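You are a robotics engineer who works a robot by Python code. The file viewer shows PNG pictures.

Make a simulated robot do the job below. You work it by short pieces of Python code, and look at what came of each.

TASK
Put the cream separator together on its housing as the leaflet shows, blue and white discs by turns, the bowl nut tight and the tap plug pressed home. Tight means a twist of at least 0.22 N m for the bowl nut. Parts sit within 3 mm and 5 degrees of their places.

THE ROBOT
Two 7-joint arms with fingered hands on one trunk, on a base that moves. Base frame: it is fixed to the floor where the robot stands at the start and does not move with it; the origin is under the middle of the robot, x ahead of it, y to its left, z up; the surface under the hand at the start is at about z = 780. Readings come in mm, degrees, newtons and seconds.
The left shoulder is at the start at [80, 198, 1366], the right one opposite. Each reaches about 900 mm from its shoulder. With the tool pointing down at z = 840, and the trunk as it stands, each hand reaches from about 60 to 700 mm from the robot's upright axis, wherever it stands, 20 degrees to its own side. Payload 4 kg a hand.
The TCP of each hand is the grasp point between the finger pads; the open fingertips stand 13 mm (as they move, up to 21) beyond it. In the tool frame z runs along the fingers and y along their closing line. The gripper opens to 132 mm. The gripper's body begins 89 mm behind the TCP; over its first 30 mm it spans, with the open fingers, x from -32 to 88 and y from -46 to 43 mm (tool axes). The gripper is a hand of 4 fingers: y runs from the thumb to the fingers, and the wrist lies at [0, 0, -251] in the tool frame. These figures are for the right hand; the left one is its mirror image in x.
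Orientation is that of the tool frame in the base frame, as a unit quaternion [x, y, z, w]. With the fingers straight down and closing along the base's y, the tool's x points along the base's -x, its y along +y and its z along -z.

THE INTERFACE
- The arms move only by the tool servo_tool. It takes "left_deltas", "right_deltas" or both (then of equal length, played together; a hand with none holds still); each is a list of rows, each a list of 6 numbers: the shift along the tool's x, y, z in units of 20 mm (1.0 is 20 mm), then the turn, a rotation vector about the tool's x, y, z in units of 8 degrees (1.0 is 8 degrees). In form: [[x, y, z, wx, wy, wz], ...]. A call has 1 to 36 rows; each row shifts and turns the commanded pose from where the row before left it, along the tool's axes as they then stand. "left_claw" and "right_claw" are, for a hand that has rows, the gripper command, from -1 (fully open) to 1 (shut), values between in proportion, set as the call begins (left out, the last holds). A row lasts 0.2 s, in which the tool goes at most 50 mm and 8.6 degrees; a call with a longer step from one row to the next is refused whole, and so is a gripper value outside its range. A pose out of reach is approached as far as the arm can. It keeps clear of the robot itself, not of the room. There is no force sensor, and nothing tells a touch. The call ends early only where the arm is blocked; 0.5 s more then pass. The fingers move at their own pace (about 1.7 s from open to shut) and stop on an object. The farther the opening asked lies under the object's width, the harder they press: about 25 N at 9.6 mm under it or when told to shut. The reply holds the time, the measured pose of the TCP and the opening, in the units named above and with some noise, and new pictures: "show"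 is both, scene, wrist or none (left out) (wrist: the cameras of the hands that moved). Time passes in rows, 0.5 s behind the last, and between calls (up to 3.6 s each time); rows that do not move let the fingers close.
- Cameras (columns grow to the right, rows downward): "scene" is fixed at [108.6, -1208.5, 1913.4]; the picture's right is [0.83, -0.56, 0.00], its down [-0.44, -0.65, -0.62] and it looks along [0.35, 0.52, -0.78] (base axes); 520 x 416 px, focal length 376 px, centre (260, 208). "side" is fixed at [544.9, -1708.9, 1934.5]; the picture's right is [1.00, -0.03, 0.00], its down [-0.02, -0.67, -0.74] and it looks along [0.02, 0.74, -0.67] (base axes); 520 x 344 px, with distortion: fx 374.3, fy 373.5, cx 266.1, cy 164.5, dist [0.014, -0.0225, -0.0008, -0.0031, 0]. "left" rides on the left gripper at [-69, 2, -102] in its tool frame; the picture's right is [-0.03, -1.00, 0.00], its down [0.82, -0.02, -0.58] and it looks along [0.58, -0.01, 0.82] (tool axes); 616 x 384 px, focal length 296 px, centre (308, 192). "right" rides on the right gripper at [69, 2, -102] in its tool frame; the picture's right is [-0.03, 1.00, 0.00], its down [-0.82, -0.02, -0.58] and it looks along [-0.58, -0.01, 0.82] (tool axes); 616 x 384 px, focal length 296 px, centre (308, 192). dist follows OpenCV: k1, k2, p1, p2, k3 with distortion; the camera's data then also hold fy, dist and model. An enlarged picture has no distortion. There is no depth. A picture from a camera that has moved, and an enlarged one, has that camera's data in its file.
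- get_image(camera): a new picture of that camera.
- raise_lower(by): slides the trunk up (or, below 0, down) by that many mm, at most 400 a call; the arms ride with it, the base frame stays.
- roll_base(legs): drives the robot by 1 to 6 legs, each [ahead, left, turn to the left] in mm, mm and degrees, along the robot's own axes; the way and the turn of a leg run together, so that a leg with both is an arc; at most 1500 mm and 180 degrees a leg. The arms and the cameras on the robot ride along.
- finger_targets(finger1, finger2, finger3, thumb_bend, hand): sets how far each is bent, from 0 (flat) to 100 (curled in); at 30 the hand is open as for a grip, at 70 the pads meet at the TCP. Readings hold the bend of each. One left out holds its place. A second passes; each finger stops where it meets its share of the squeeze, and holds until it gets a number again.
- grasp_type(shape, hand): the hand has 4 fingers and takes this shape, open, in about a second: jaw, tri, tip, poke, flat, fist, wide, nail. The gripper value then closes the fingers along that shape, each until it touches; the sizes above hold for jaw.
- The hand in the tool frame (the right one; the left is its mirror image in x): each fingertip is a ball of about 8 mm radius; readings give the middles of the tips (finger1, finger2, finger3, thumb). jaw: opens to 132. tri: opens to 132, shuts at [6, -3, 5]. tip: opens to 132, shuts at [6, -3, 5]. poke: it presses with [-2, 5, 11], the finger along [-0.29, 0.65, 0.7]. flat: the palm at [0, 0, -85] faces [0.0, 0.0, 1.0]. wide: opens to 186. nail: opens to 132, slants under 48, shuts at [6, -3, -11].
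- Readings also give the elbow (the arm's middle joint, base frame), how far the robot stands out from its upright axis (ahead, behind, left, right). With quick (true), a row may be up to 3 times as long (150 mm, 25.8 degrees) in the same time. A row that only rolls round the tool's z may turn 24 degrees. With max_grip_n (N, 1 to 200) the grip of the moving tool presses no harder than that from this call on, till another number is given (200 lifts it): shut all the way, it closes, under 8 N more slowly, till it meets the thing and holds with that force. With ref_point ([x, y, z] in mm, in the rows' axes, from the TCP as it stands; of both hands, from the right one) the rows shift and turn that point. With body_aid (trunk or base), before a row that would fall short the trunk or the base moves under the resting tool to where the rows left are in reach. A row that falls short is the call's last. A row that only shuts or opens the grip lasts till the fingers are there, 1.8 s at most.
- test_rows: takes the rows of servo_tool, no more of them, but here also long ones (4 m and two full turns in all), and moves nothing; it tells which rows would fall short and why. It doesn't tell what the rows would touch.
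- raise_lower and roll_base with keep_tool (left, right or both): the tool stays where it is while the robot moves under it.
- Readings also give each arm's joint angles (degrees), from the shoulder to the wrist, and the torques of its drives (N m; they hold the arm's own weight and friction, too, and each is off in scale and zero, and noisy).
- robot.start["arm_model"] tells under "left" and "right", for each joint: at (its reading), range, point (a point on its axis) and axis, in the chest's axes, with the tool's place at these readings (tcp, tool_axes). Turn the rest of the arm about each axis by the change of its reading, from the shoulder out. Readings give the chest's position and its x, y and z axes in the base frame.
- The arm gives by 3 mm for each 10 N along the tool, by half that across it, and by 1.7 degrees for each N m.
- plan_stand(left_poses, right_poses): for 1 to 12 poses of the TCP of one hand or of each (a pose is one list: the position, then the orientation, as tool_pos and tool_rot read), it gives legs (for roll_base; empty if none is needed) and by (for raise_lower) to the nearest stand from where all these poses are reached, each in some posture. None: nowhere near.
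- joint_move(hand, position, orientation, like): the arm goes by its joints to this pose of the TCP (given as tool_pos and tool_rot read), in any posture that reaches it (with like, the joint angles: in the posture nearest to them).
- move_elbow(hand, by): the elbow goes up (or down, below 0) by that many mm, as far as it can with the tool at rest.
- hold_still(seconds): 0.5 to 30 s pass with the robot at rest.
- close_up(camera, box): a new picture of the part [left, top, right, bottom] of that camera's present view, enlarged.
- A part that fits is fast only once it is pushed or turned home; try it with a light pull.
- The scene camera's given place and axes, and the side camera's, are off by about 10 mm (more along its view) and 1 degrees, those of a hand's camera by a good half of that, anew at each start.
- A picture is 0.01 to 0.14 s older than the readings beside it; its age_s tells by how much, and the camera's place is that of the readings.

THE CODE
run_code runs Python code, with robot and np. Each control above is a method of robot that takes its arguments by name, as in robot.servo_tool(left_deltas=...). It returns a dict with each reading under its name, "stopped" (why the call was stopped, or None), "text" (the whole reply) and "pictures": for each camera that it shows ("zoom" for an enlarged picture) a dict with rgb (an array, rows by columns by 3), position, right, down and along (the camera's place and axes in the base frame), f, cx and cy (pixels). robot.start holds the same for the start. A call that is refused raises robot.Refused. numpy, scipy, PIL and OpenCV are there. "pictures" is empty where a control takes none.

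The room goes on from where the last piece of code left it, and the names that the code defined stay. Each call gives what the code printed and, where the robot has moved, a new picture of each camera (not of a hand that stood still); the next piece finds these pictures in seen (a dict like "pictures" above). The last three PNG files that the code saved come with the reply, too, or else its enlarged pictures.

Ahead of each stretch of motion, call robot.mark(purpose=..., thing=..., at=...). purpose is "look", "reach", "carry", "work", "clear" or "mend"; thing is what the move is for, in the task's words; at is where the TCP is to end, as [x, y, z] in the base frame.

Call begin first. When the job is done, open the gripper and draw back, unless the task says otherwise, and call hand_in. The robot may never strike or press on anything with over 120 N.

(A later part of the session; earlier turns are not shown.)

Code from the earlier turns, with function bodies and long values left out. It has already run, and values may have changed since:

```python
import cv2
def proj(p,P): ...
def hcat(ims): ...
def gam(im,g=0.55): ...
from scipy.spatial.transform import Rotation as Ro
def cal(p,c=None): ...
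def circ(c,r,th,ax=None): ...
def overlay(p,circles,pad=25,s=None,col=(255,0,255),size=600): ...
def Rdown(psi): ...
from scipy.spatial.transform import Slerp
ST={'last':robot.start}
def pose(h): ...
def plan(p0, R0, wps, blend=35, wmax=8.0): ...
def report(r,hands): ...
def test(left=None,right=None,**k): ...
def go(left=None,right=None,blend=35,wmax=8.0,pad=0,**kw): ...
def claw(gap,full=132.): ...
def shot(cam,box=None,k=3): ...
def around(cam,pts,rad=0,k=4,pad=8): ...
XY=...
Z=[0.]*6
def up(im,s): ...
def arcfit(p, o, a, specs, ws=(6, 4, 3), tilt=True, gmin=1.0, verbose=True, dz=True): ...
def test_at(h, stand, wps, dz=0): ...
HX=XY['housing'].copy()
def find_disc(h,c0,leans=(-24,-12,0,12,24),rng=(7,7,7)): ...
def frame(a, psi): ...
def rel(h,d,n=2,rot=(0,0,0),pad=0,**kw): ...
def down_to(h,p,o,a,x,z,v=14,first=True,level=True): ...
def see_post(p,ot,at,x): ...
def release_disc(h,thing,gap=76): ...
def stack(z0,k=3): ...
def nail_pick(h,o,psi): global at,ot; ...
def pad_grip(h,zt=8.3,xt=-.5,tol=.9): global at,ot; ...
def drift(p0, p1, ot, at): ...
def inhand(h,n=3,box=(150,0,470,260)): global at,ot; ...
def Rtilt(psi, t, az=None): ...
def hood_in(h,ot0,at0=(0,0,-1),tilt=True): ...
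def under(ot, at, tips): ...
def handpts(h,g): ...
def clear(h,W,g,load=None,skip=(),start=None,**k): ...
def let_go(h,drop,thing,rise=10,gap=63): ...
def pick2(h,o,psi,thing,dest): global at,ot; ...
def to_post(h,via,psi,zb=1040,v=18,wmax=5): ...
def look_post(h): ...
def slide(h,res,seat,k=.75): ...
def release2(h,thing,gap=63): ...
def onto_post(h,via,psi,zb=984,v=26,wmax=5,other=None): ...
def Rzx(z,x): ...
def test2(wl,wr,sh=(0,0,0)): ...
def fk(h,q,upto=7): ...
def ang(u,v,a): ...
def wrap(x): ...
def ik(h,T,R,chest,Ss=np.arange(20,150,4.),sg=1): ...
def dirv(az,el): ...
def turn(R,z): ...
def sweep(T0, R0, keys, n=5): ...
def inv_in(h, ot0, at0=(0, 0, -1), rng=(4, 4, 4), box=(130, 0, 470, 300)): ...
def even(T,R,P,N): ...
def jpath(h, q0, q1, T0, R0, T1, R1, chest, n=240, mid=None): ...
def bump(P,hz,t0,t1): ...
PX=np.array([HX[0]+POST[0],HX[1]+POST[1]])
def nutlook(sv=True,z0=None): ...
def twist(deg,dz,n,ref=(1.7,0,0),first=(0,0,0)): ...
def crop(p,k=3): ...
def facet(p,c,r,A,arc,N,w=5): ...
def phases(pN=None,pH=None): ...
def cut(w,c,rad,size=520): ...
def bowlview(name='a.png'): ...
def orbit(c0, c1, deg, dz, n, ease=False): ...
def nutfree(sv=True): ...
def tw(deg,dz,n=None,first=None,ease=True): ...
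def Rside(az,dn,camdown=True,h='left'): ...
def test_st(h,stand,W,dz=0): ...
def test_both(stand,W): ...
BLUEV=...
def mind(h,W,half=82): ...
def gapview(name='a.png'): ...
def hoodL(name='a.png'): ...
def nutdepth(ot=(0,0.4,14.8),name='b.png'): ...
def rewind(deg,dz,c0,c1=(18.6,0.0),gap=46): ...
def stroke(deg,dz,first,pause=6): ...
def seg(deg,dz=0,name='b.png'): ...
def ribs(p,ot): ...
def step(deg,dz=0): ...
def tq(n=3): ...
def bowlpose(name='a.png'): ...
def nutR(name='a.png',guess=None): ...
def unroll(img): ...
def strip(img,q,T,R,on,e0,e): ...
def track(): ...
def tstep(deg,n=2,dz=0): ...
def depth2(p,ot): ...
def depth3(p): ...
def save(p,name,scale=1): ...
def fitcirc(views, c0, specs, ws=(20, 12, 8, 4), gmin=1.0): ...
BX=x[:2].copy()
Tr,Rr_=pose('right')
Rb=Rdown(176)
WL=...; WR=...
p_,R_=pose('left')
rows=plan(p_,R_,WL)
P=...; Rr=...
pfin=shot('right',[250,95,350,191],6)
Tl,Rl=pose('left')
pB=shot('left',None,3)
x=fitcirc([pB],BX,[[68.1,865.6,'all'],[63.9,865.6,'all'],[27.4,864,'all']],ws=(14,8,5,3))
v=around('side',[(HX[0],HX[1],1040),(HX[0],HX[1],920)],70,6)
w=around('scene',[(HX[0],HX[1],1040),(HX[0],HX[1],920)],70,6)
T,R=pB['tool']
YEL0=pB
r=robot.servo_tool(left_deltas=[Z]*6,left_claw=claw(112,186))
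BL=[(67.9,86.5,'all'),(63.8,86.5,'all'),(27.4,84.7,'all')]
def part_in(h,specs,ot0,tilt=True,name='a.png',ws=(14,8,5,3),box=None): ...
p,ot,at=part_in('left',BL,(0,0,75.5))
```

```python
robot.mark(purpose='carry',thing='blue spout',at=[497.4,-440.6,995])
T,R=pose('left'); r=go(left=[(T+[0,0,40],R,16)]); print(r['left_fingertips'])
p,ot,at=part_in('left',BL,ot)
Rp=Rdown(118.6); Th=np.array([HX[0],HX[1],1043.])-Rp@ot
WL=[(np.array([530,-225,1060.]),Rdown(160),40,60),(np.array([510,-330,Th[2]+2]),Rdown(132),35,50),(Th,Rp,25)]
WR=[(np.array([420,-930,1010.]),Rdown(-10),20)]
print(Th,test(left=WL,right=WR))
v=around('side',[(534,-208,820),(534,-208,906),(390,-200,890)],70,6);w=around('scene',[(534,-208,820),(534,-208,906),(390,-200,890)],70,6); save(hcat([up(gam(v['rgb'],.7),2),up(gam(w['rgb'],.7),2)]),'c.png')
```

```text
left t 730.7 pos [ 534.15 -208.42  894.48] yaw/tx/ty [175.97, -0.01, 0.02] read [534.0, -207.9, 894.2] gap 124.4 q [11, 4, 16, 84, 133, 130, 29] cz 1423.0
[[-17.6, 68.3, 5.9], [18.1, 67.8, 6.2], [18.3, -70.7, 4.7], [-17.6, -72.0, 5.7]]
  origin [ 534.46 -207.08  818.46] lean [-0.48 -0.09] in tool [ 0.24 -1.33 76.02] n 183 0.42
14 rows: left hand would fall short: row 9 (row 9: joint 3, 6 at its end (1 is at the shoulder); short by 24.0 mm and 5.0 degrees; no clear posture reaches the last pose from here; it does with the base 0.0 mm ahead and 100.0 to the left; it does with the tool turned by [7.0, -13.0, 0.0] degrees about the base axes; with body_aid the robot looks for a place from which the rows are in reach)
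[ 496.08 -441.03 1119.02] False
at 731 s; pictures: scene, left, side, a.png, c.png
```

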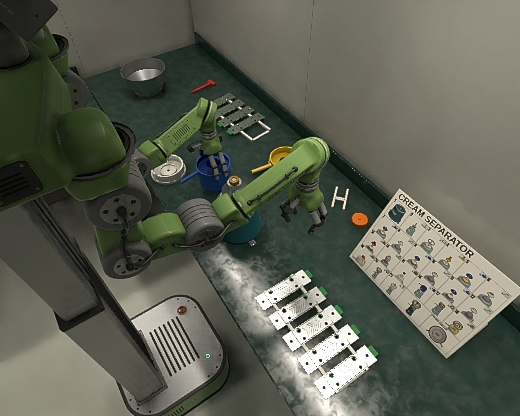

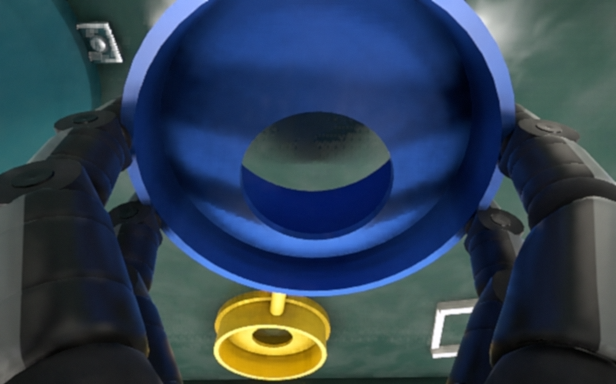

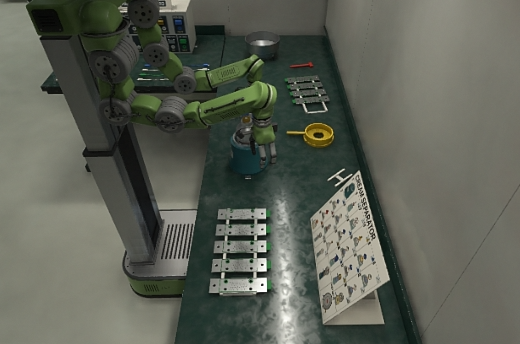

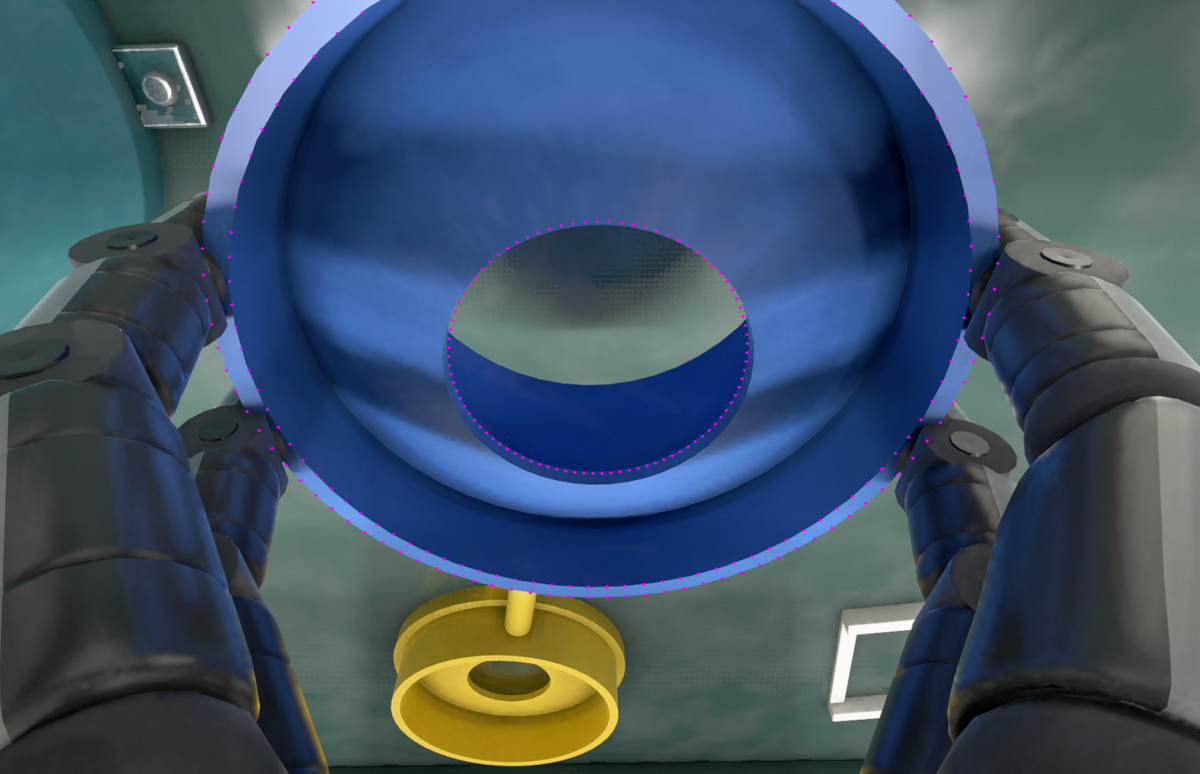

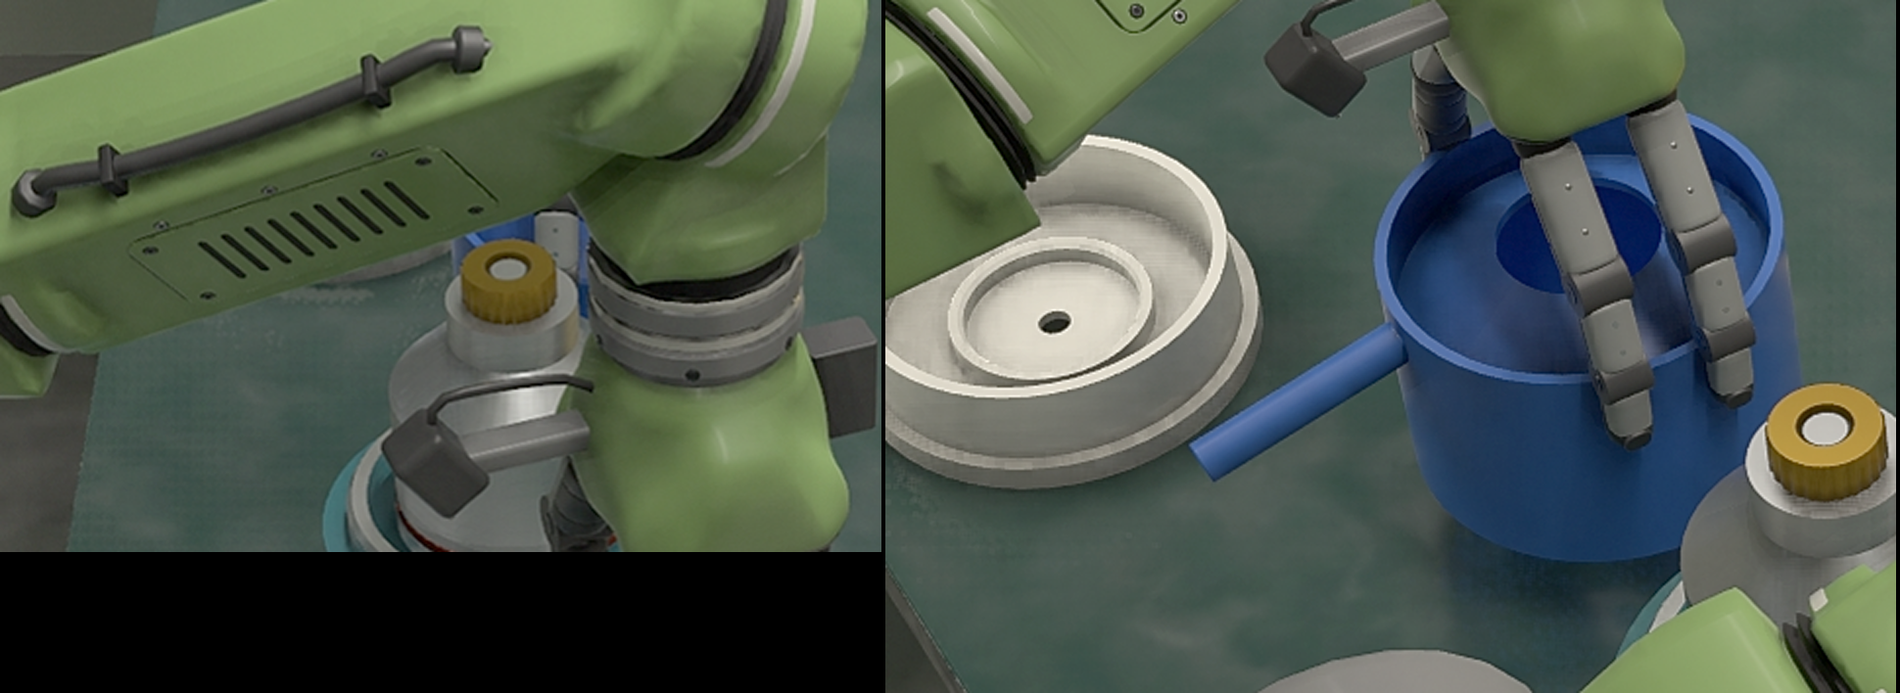

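```python
def skirt_clear(W,ot,rin=63,rout=68,h='left',prof=None):
    prof=prof or [(17.2,1032.3),(24,1018),(30,996),(38,988),(46,980)]
    p_,R_=pose(h); rows=plan(p_,R_,W); P=p_.copy(); Rr=R_.copy(); worst=(99,)
    for i,x_ in enumerate(rows):
        for k in range(4):
            P=P+Rr@(np.array(x_[:3])*5); Rr=Rr@Ro.from_rotvec(np.radians(np.array(x_[3:])*2)).as_matrix()
            th=np.linspace(0,2*np.pi,72); pts=np.vstack([circ(P+Rr@ot,r_,th,Rr) for r_ in (rin,rout)]); d=np.hypot(*(pts[:,:2]-PX).T)
            m=min(float(np.min(np.hypot(np.maximum(d-r_,0),np.maximum(pts[:,2]-z_,0)))) for r_,z_ in prof)
            if m<worst[0]: worst=(round(m,1),i,np.round(P).tolist())
    return worst
for azd,zt in ((10,1120),(-23,1120),(30,1120)):
    u=np.array([np.cos(np.radians(azd)),np.sin(np.radians(azd)),0]); Tc=np.array([Th[0],Th[1],0])
    WL=[(np.array([575,-240,1050.]),Rdown(160),40,60),(Tc+u*125+[0,25,zt],Rdown(128),35,45),(Tc+u*36+[0,0,zt],Rdown(120),22,14),(Tc+[0,0,1078],Rp,16)]
    print(azd,test(left=WL,right=WR),skirt_clear(WL,ot))
save(np.zeros((8,8,3),np.uint8),'z.png')
```

```text
18 rows: every row is in reach
10 True (11.2, 13, [539.0, -429.0, 1120.0])
18 rows: every row is in reach
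-23 True (10.3, 11, [584.0, -457.0, 1118.0])
17 rows: every row is in reach
30 True (11.5, 12, [532.0, -414.0, 1120.0])
at 731 s; pictures: scene, side, z.png
```

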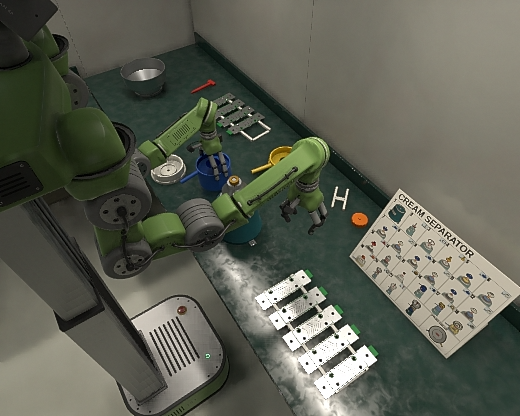

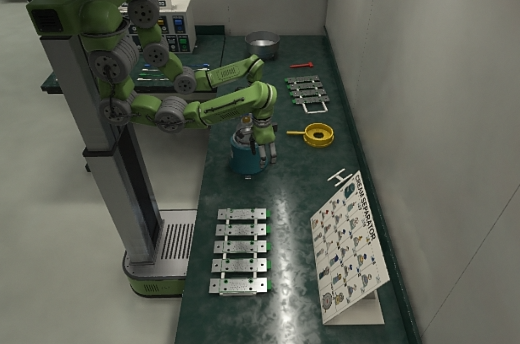

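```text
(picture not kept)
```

```python
u=np.array([np.cos(np.radians(25)),np.sin(np.radians(25)),0]); zt=1121
WL=[(np.array([575,-240,1050.]),Rdown(160),40,60),(Tc+u*125+[0,25,zt],Rdown(128),32,45),(Tc+u*36+[0,0,zt],Rdown(120),18,12),(Tc+[0,0,1078],Rp,16,14),(Tc+[0,0,1032],Rp,16)]
if test(left=WL,right=WR):
    r=go(left=WL,right=WR)
    p,ot,at=part_in('left',BL,ot,name=None); T,R=p['tool']; g=ST['geo']
    on,_=arcfit(p,np.array([*PX,1018.]),np.array([0,0,1.]),[(16.15,14.35,'all'),(8.3,14.35,'all')],ws=(24,14,8,5,3),tilt=False,gmin=.6); print('nut in tool',R.T@(on-T))
    save(overlay(p,g+ST['geo'],pad=300,size=1200),'a.png')
    def ext(z0=920,z1=1040,rad=150,name='c.png',k=5):
        v=around('side',[(HX[0],HX[1],z1),(HX[0],HX[1],z0)],rad,k);w=around('scene',[(HX[0],HX[1],z1),(HX[0],HX[1],z0)],rad,k); save(hcat([up(gam(v['rgb'],.75),2),up(gam(w['rgb'],.75),2)]),name); return v,w
    v,w=ext()
```

```text
22 rows: every row is in reach
left t 736.2 pos [ 494.79 -440.6  1031.62] yaw/tx/ty [118.74, 0.37, -0.09] read [493.6, -441.2, 1031.0] gap 124.1 q [-23, -21, 74, 59, 120, 147, -7] cz 1427.2
right t 736.2 pos [ 422.3  -928.55 1010.07] yaw/tx/ty [-9.48, -0.19, 0.05] read [422.4, -928.6, 1013.1] gap 59.6 q [40, -23, 74, 59, 124, 142, 3] cz 1427.2
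  origin [ 496.2  -440.39  955.53] lean [-0.63  0.43] in tool [ 0.15 -0.96 76.1 ] n 183 0.4
  origin [ 498.68 -440.46 1018.74] lean [-0.  0.] n 184 med 0.57
nut in tool [ 1.69 -3.42 12.91]
at 736 s; pictures: scene, right, left, side, a.png, c.png
```

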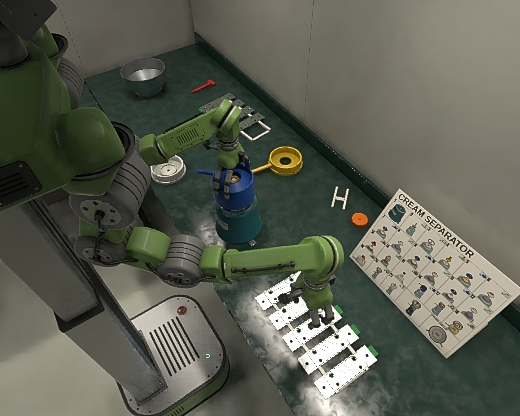

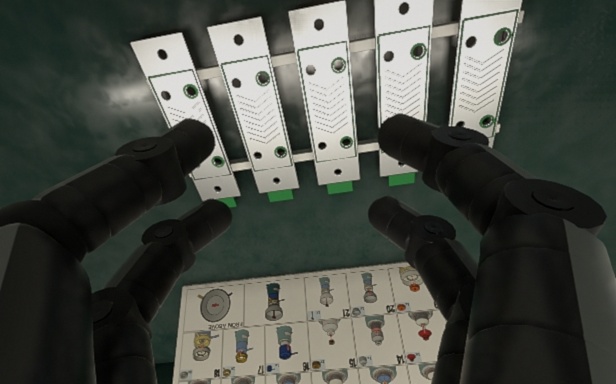

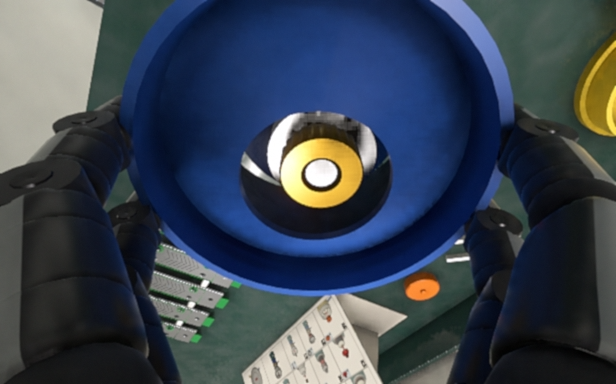

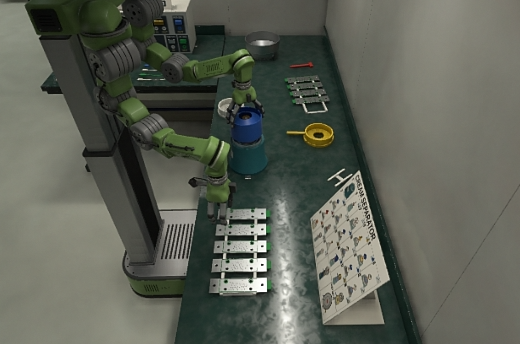

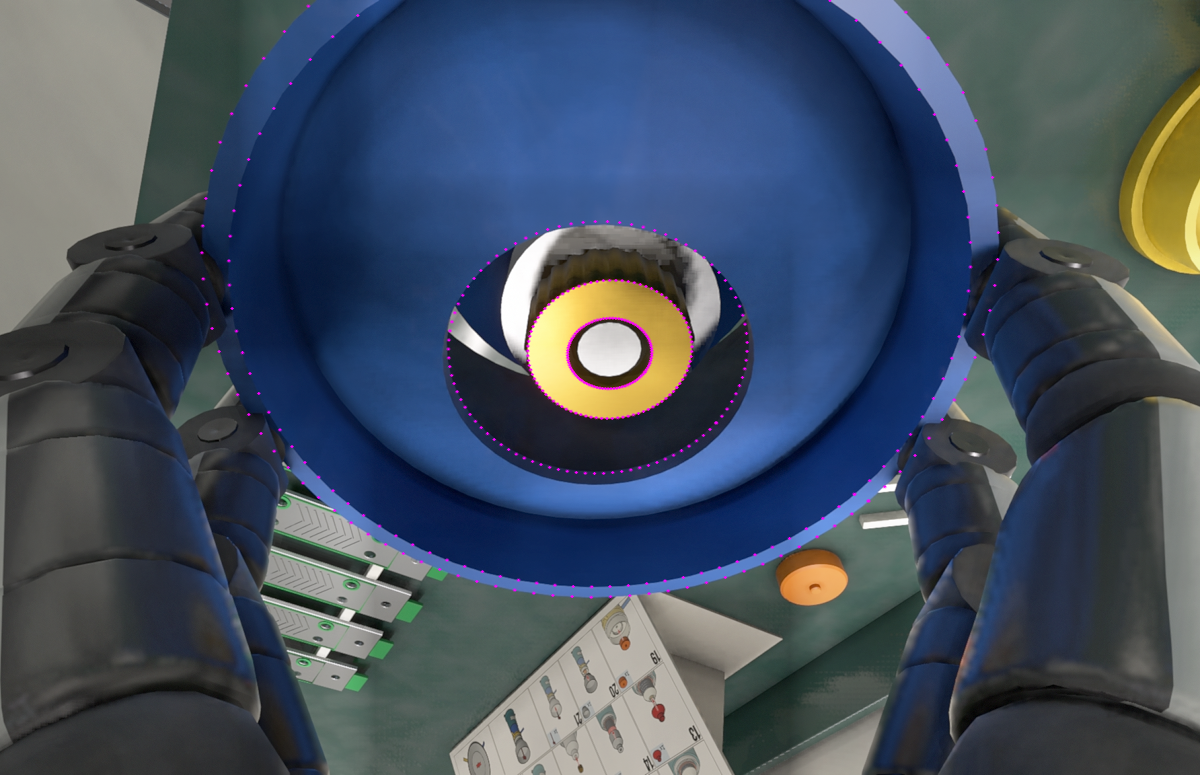

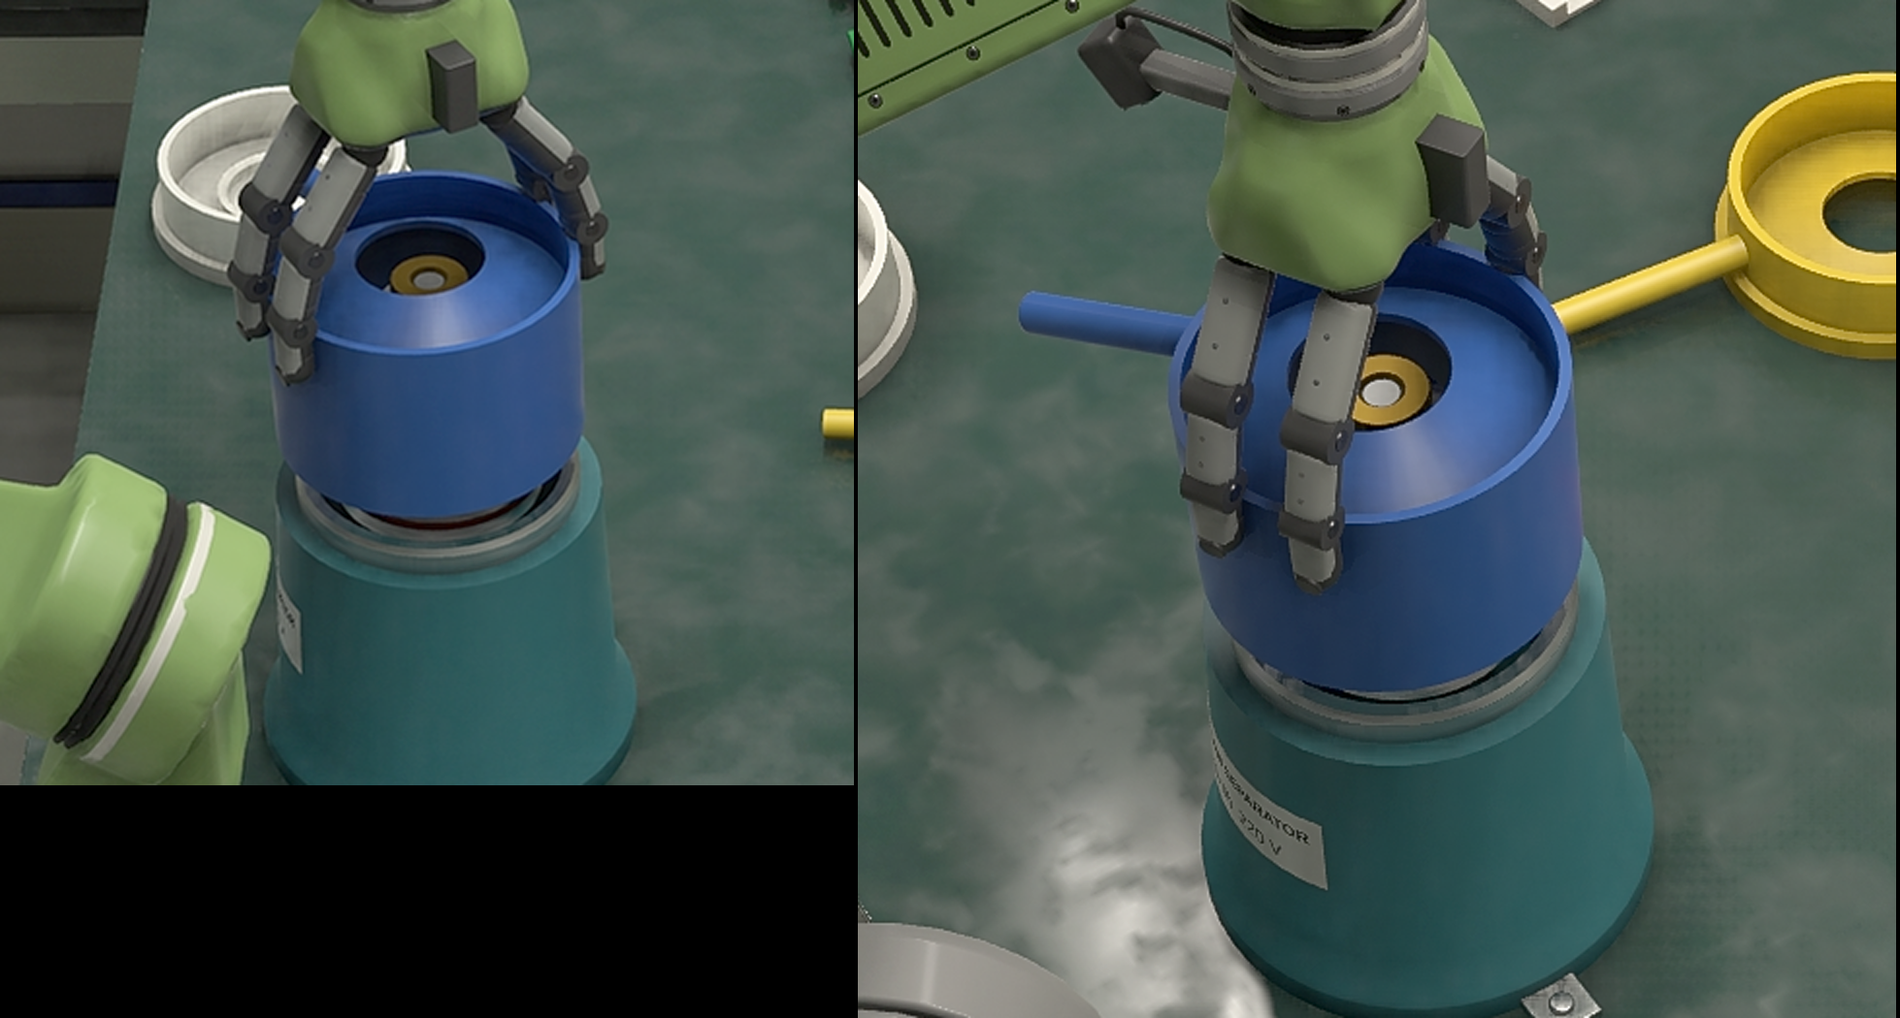

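```python
def rel_to_housing(views,o0,specs,ref=[(72.5,919.0,'near'),(61.4,921,'near')]):
    A=[];B=[]; ims=[]
    for vv in views:
        q=cal(vv)
        oh,_=arcfit(vv,np.array([HX[0],HX[1],0.]),np.array([0,0,1.]),ref,ws=(8,5,3),tilt=False,dz=False,verbose=False); g=ST['geo']
        ob,_=arcfit(vv,np.array(o0,float),np.array([0,0,1.]),specs,ws=(12,8,5,3),tilt=False,dz=False,verbose=False); g=g+ST['geo']
        d=ob-np.array([oh[0],oh[1],o0[2]]); s=ob-q['position']; s=s/-s[2]
        A+= [[1,0,s[0]],[0,1,s[1]]]; B+=[d[0],d[1]]; ims.append(overlay(vv,g,pad=30,size=800))
    x=np.linalg.lstsq(np.array(A),np.array(B),rcond=None)[0]; print('  part - housing axis',np.round(x[:2],2),'z',round(o0[2]+x[2],1),'raw',np.round(B,1)); return x,ims
x,ims=rel_to_housing((v,w),(496.2,-440.4,955.5),[(67.9,0,'near'),(67.9,86.5,'near'),(63.8,86.5,'near')],ref=[(72.5,919.0,'near')])
def tube_az(vv,c,ztop,col,az0,r0=75,r1=140,dz0=-20,slope=-0.11,rad=7.5):
    q=cal(vv); im=vv['rgb'].astype(int); m=(im[...,2]-im[...,0]>45) if col=='b' else ((im[...,0]-im[...,2]>70)&(im[...,0]>im[...,1]))
    m=cv2.GaussianBlur(m.astype(np.float32),(0,0),3); best=[]
    for az in np.arange(az0-10,az0+10,.1):
        rr=np.linspace(r0+15,r1,30); P=np.stack([c[0]+rr*np.cos(np.radians(az)),c[1]+rr*np.sin(np.radians(az)),ztop+dz0+slope*(rr-68)],1); uv=proj(q,P)
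        t=uv[-1]-uv[0]; n=np.array([-t[1],t[0]])/np.linalg.norm(t); k=q['f']/np.linalg.norm(P[15]-q['position'])*rad
        s=lambda u: cv2.remap(m,(u[:,0]-.5)[None].astype(np.float32),(u[:,1]-.5)[None].astype(np.float32),cv2.INTER_LINEAR)[0].mean()
        best.append((s(uv)+min(s(uv+n*k*.9),s(uv-n*k*.9)),az))
    return round(max(best)[1],1),round(float(max(best)[0]),2)
for dz0 in (-14,-17,-20,-23):
    print(dz0,'table: left',tube_az(BLUEV[0],BX,865.6,'b',176,r1=125,dz0=dz0),'side',tube_az(BLUEV[1],BX,865.6,'b',176,r0=95,dz0=dz0),'now scene',tube_az(w,(496.2,-440.4),955.5+86.5,'b',118,r0=80,dz0=dz0))
save(hcat(ims),'a.png')
```

```text
part - housing axis [-3.14 -3.2 ] z 958.0 raw [-3.   0.3 -2.4 -1.5]
-14 table: left (np.float64(176.4), 1.9) side (np.float64(178.8), 1.31) now scene (np.float64(121.1), 1.27)
-17 table: left (np.float64(176.5), 1.93) side (np.float64(176.9), 1.32) now scene (np.float64(119.8), 1.29)
-20 table: left (np.float64(176.7), 1.95) side (np.float64(174.9), 1.33) now scene (np.float64(118.4), 1.3)
-23 table: left (np.float64(176.8), 1.97) side (np.float64(172.9), 1.33) now scene (np.float64(117.0), 1.3)
at 736 s; pictures: a.png
```

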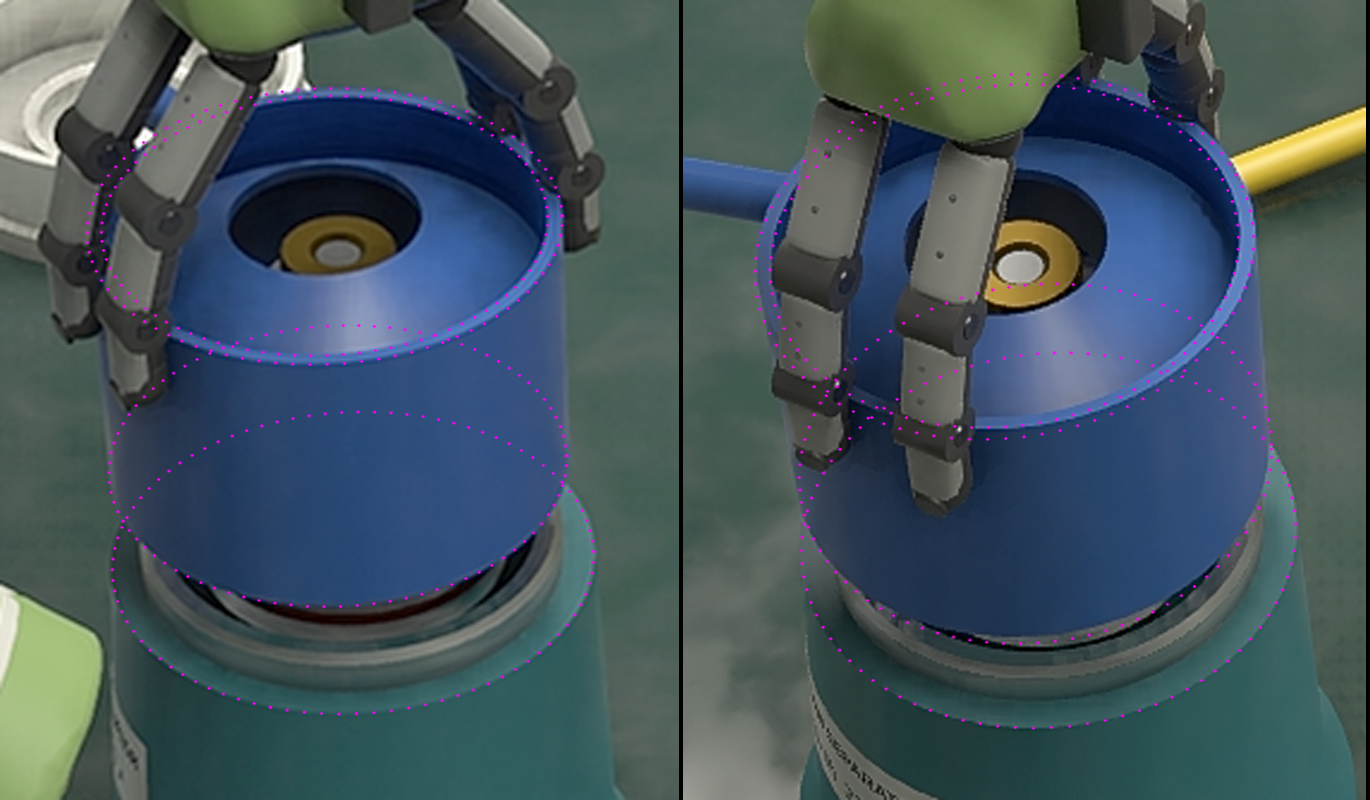

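```python
T,R=pose('left'); r=rel('left',R.T@np.array([2.7,0.2,-19.0]),n=3,rot=(0,0,0.7)); report(r,['left'])
p,ot,at=part_in('left',BL,ot,name=None); T,R=p['tool']; g=ST['geo']
on,_=arcfit(p,np.array([*PX,1018.]),np.array([0,0,1.]),[(16.15,14.35,'all'),(8.3,14.35,'all'),(23.7,0,'all')],ws=(24,14,8,5,3),tilt=False,gmin=.6); print('nut in tool',R.T@(on-T))
save(overlay(p,g+ST['geo'],pad=300,size=1000),'a.png')
v,w=ext(rad=90,k=6); o=T+R@ot
x,ims=rel_to_housing((v,w),(497.3,-440.5,936.5),[(67.9,0,'near')],ref=[(72.5,919.0,'near')]); save(hcat(ims),'c.png')
```

```text
left t 737.2 pos [ 495.05 -440.1  1013.6 ] yaw/tx/ty [117.69, 0.06, 0.04] read [496.9, -440.1, 1012.3] gap 124.0 q [-23, -19, 70, 60, 123, 144, -5] cz 1427.3
  origin [ 495.96 -439.69  937.58] lean [-0.23  0.2 ] in tool [ 0.06 -0.91 76.02] n 180 0.45
  origin [ 497.5  -441.43 1017.34] lean [-1.72  0.  ] n 215 med 0.55
nut in tool [ 2.32 -1.56 -3.74]
  part - housing axis [-0.44  1.03] z 937.6 raw [-0.6  2.4  0.1  2. ]
at 737 s; pictures: scene, left, side, a.png, c.png
```

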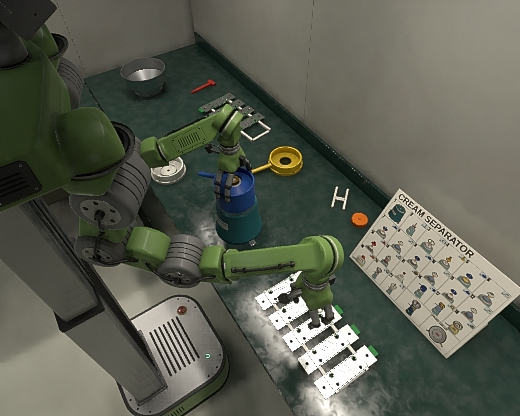

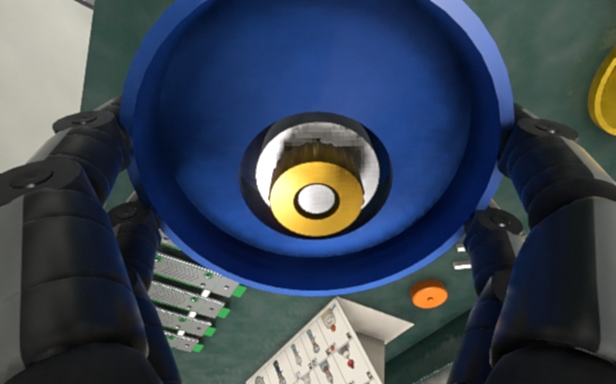

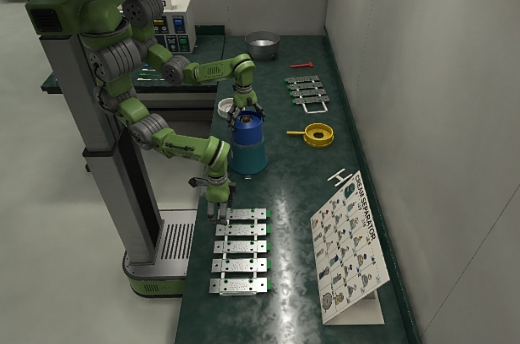

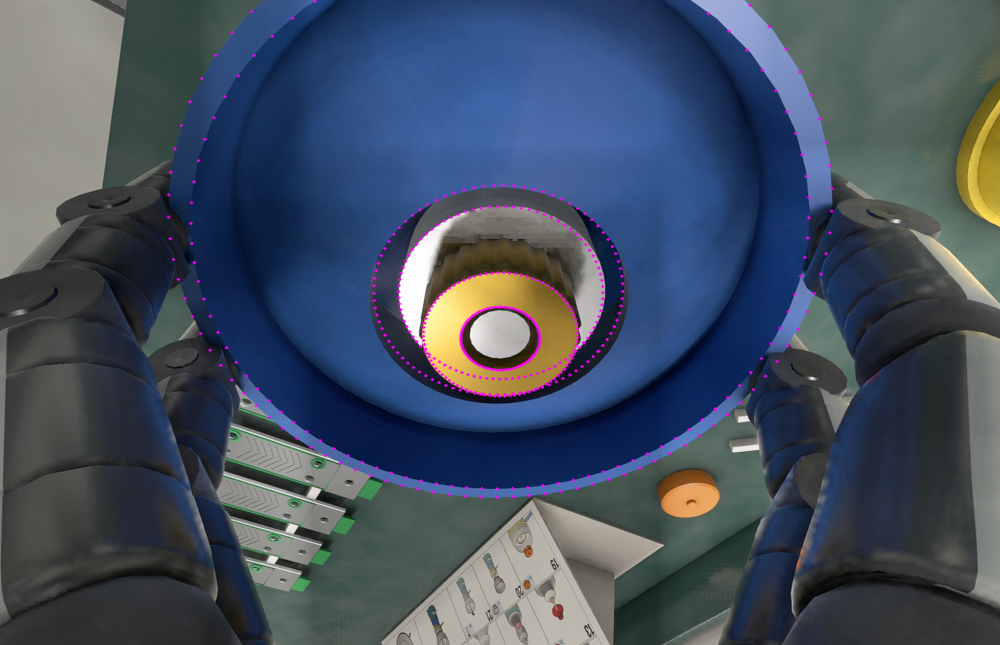

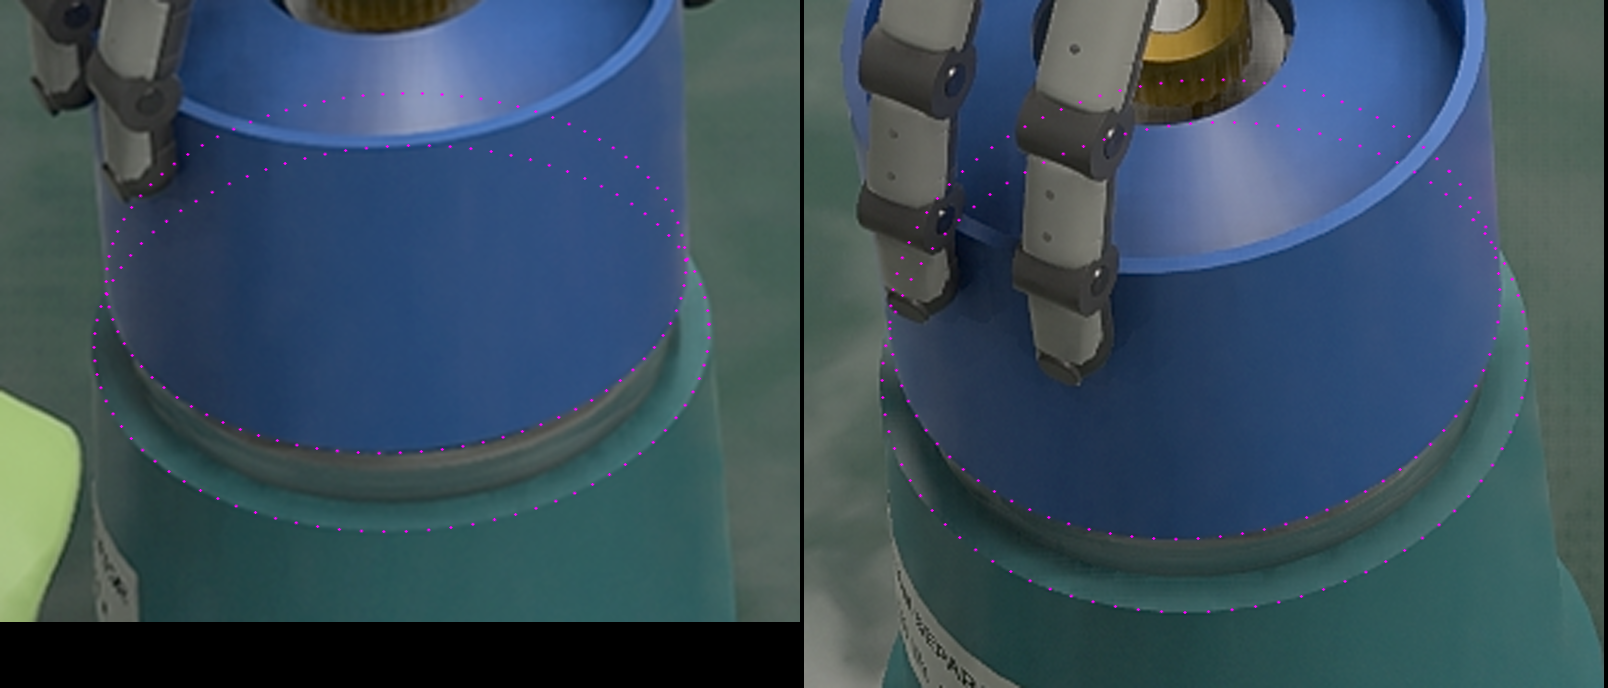

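```python
T,R=pose('left'); d1=R.T@np.array([0.6,-1.0,-3.0])/20; d2=R.T@np.array([0,0,-5.5])/20
r=robot.servo_tool(left_deltas=[[*map(float,d1),0,0,0]]+[[*map(float,d2),0,0,0]]*3); report(r,['left']); print(r['left_joint torques'])
p,ot,at=part_in('left',BL,ot,name=None)
v,w=ext(rad=150,k=6,name='a.png')
x,ims=rel_to_housing((v,w),(497.3,-440.5,919.3),[(67.9,0,'near')],ref=[(72.5,919.0,'near')]); save(hcat(ims),'c.png')
print(tube_az(w,HX,x[2]+919.3+86.5,'b',118,r0=80,dz0=-17.6))
```

```text
left t 738.5 pos [ 496.82 -441.    994.76] yaw/tx/ty [117.65, 0.12, 0.11] read [496.3, -440.3, 995.5] gap 123.8 q [-23, -18, 66, 61, 126, 140, -3] cz 1427.3
[0.39, 7.51, 9.37, 9.05, -0.1, 0.13, 0.15]
  origin [ 497.05 -440.33  918.86] lean [-0.01 -0.16] in tool [-0.43 -0.3  75.91] n 169 0.4
  part - housing axis [-0.34 -1.36] z 915.5 raw [ 0.3 -5.6 -2.4 -4.8]
(np.float64(115.6), 1.32)
at 738 s; pictures: scene, left, side, a.png, c.png
```

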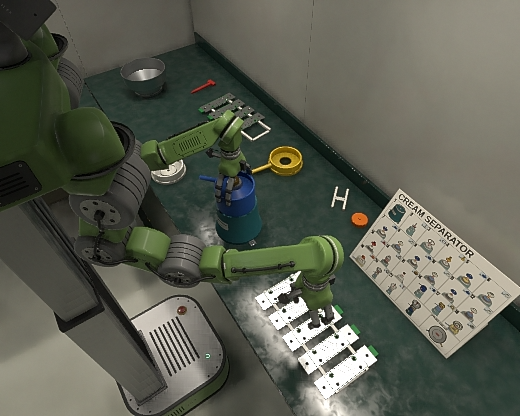

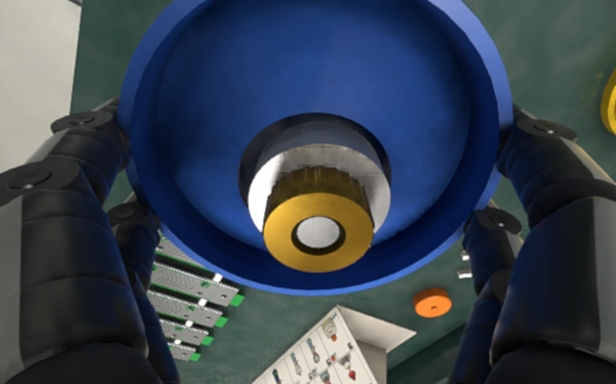

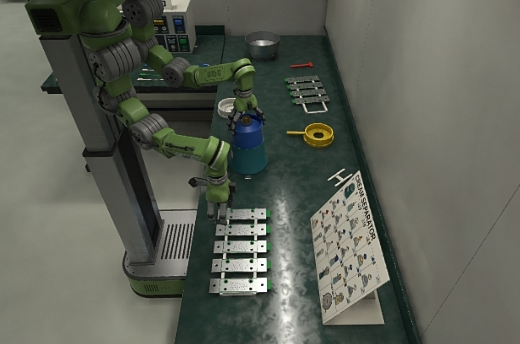

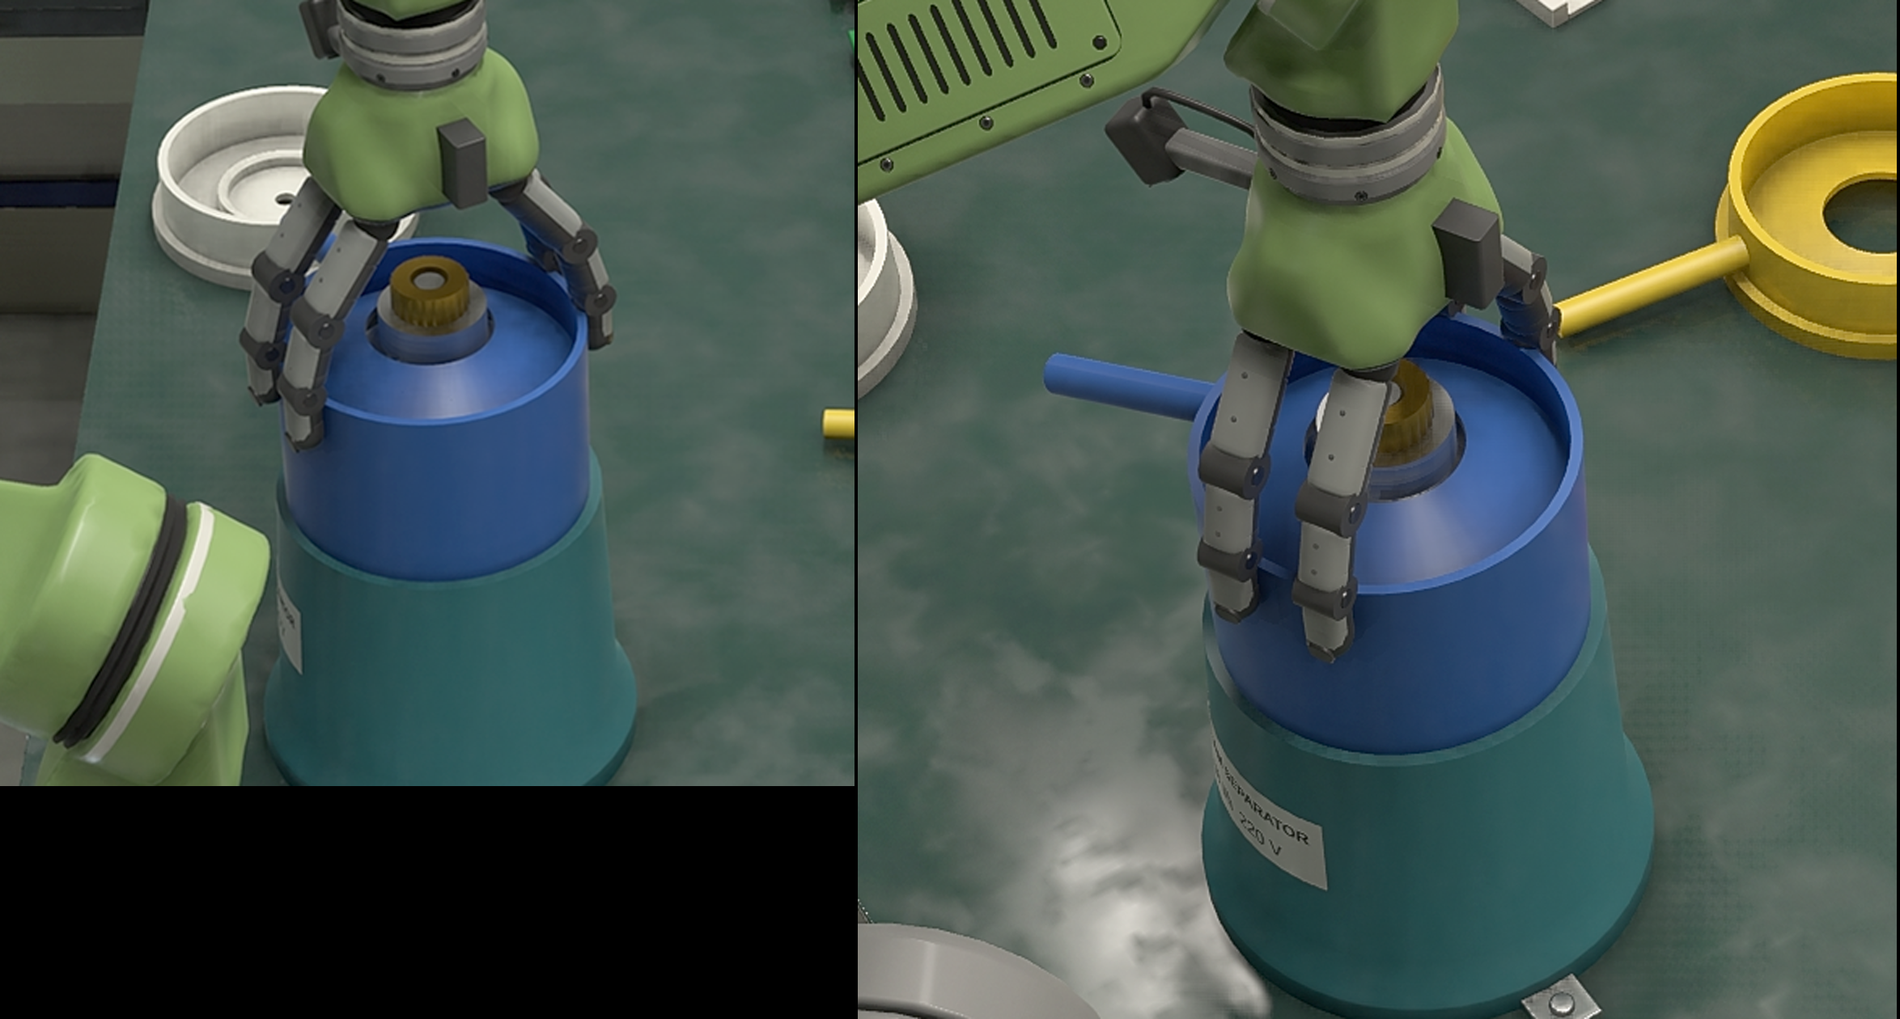

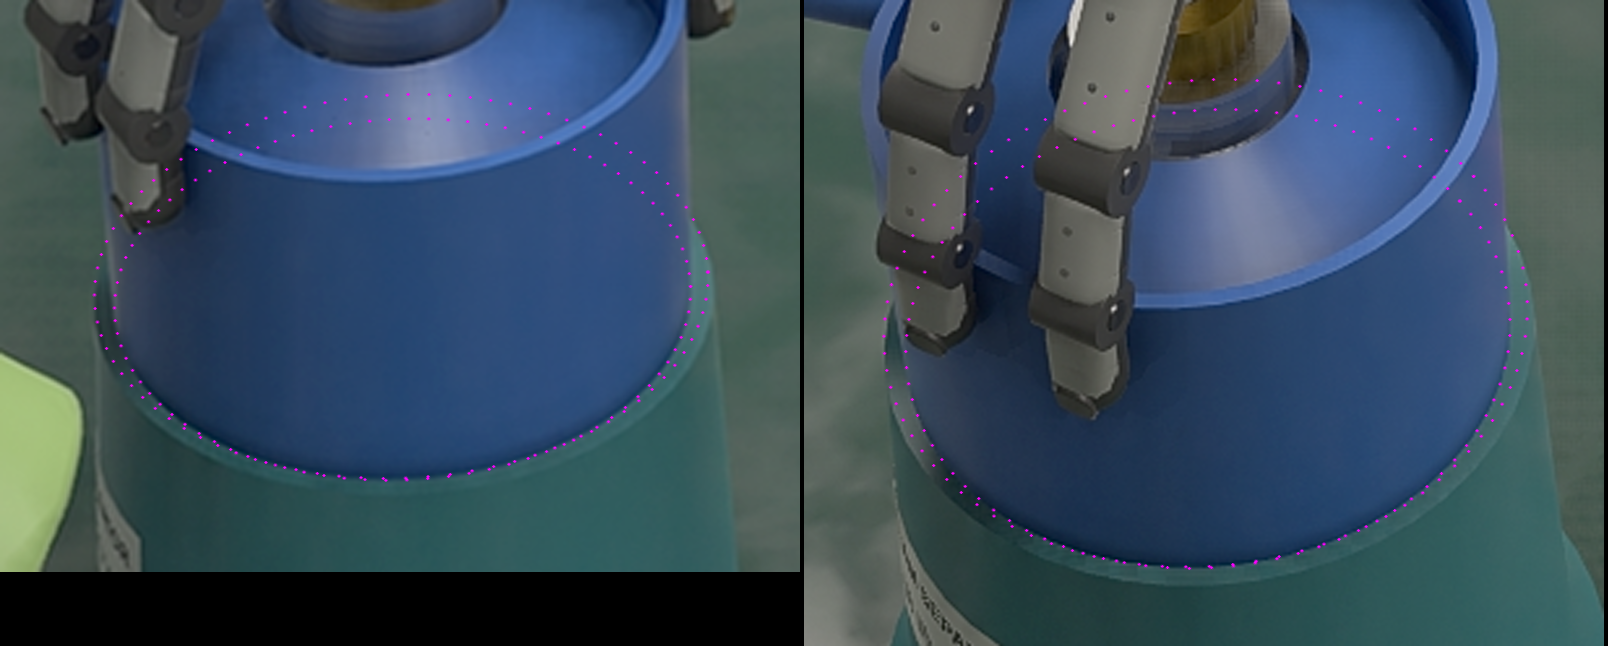

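```python
print('blue tube',tube_az(w,HX,1005.4,'b',118,r0=80,dz0=-17.6))
print(XY.keys()); YX=np.array([842.8,-272.5]); FX=np.array([879.3,-689.3]); CX=np.array([404.7,-21.1])
x=fitcirc([YEL0],YX,[[68.2,819.2,'all'],[62.8,819.2,'all']],ws=(8,5,3))
for dz0 in (-12,-16,-20): print(dz0,tube_az(YEL0,x[:2],819.2,'y',170,dz0=dz0,r1=150),tube_az(w,YX,819.2,'y',170,dz0=dz0,r1=140))
for st,dz in (((240,-380),-110),((255,-380),-90)):
    test_at('left',st,[((700,-330,960),Rdown(60)),((*YX,880),Rdown(-10)),((*YX,806),Rdown(-10))],dz=dz)
    test_at('right',st,[((760,-720,900),Rdown(0)),((*FX,850),Rdown(0)),((*FX,792),Rdown(0))],dz=dz)
    test_at('left',st,[((680,-330,1075),Rdown(90)),((560,-430,1075),Rdown(58)),((*HX,1075),Rdown(58)),((*HX,1025),Rdown(58))],dz=5)
    test_at('left',st,[((680,-330,1075),Rdown(90)),((560,-150,950),Rdown(120)),((*CX,880),Rdown(160)),((*CX,806),Rdown(160))],dz=5)
save(np.zeros((8,8,3),np.uint8),'z.png')
```

```text
blue tube (np.float64(117.2), 1.31)
dict_keys(['housing', 'base', 'red', 'ring', 'yel', 'float', 'hood', 'fch', 'nut', 'dist', 'w1', 'b3', 'b_far', 'b_a', 'b_b', 'w_a', 'w3', 'w4'])
  xy [ 843.1 -270.2] r,z [[68.3, 818.6], [65.2, 820.4]] med 0.11 159
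-12 (np.float64(168.7), 1.76) (np.float64(170.6), 1.52)
-16 (np.float64(168.6), 1.74) (np.float64(168.8), 1.53)
-20 (np.float64(168.6), 1.75) (np.float64(167.0), 1.53)
(240, -380) every row is in reach
(240, -380) every row is in reach
(240, -380) every row is in reach
(240, -380) left hand would fall short: row 2, 3, 4 (row 2: the arm would meet the robot's body; short by 13.0 mm and 1.0 degrees; another posture of the arm reaches the last pose; with body_aid the robot looks for a place from which the rows are in reach)
(255, -380) every row is in reach
(255, -380) every row is in reach
(255, -380) every row is in reach
(255, -380) left hand would fall short: row 2, 3, 4 (row 2: the arm would meet the robot's body; short by 16.0 mm and 2.0 degrees; another posture of the arm reaches the last pose; with body_aid the robot looks for a place from which the rows are in reach)
at 738 s; pictures: scene, side, z.png
```

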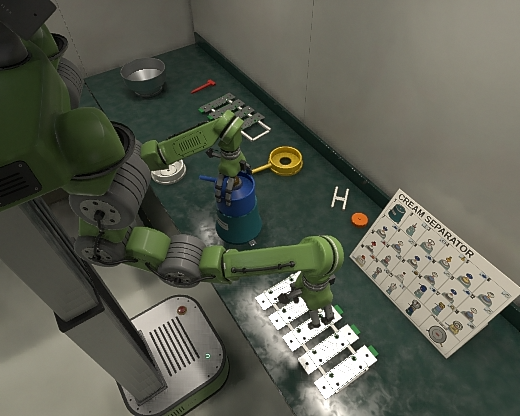

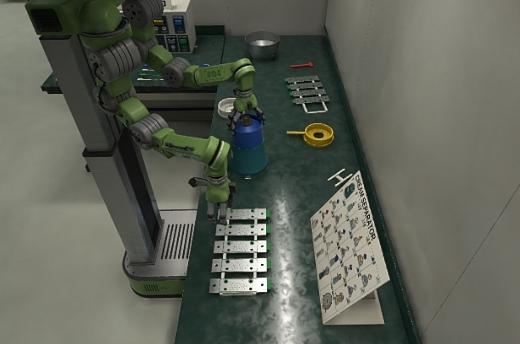

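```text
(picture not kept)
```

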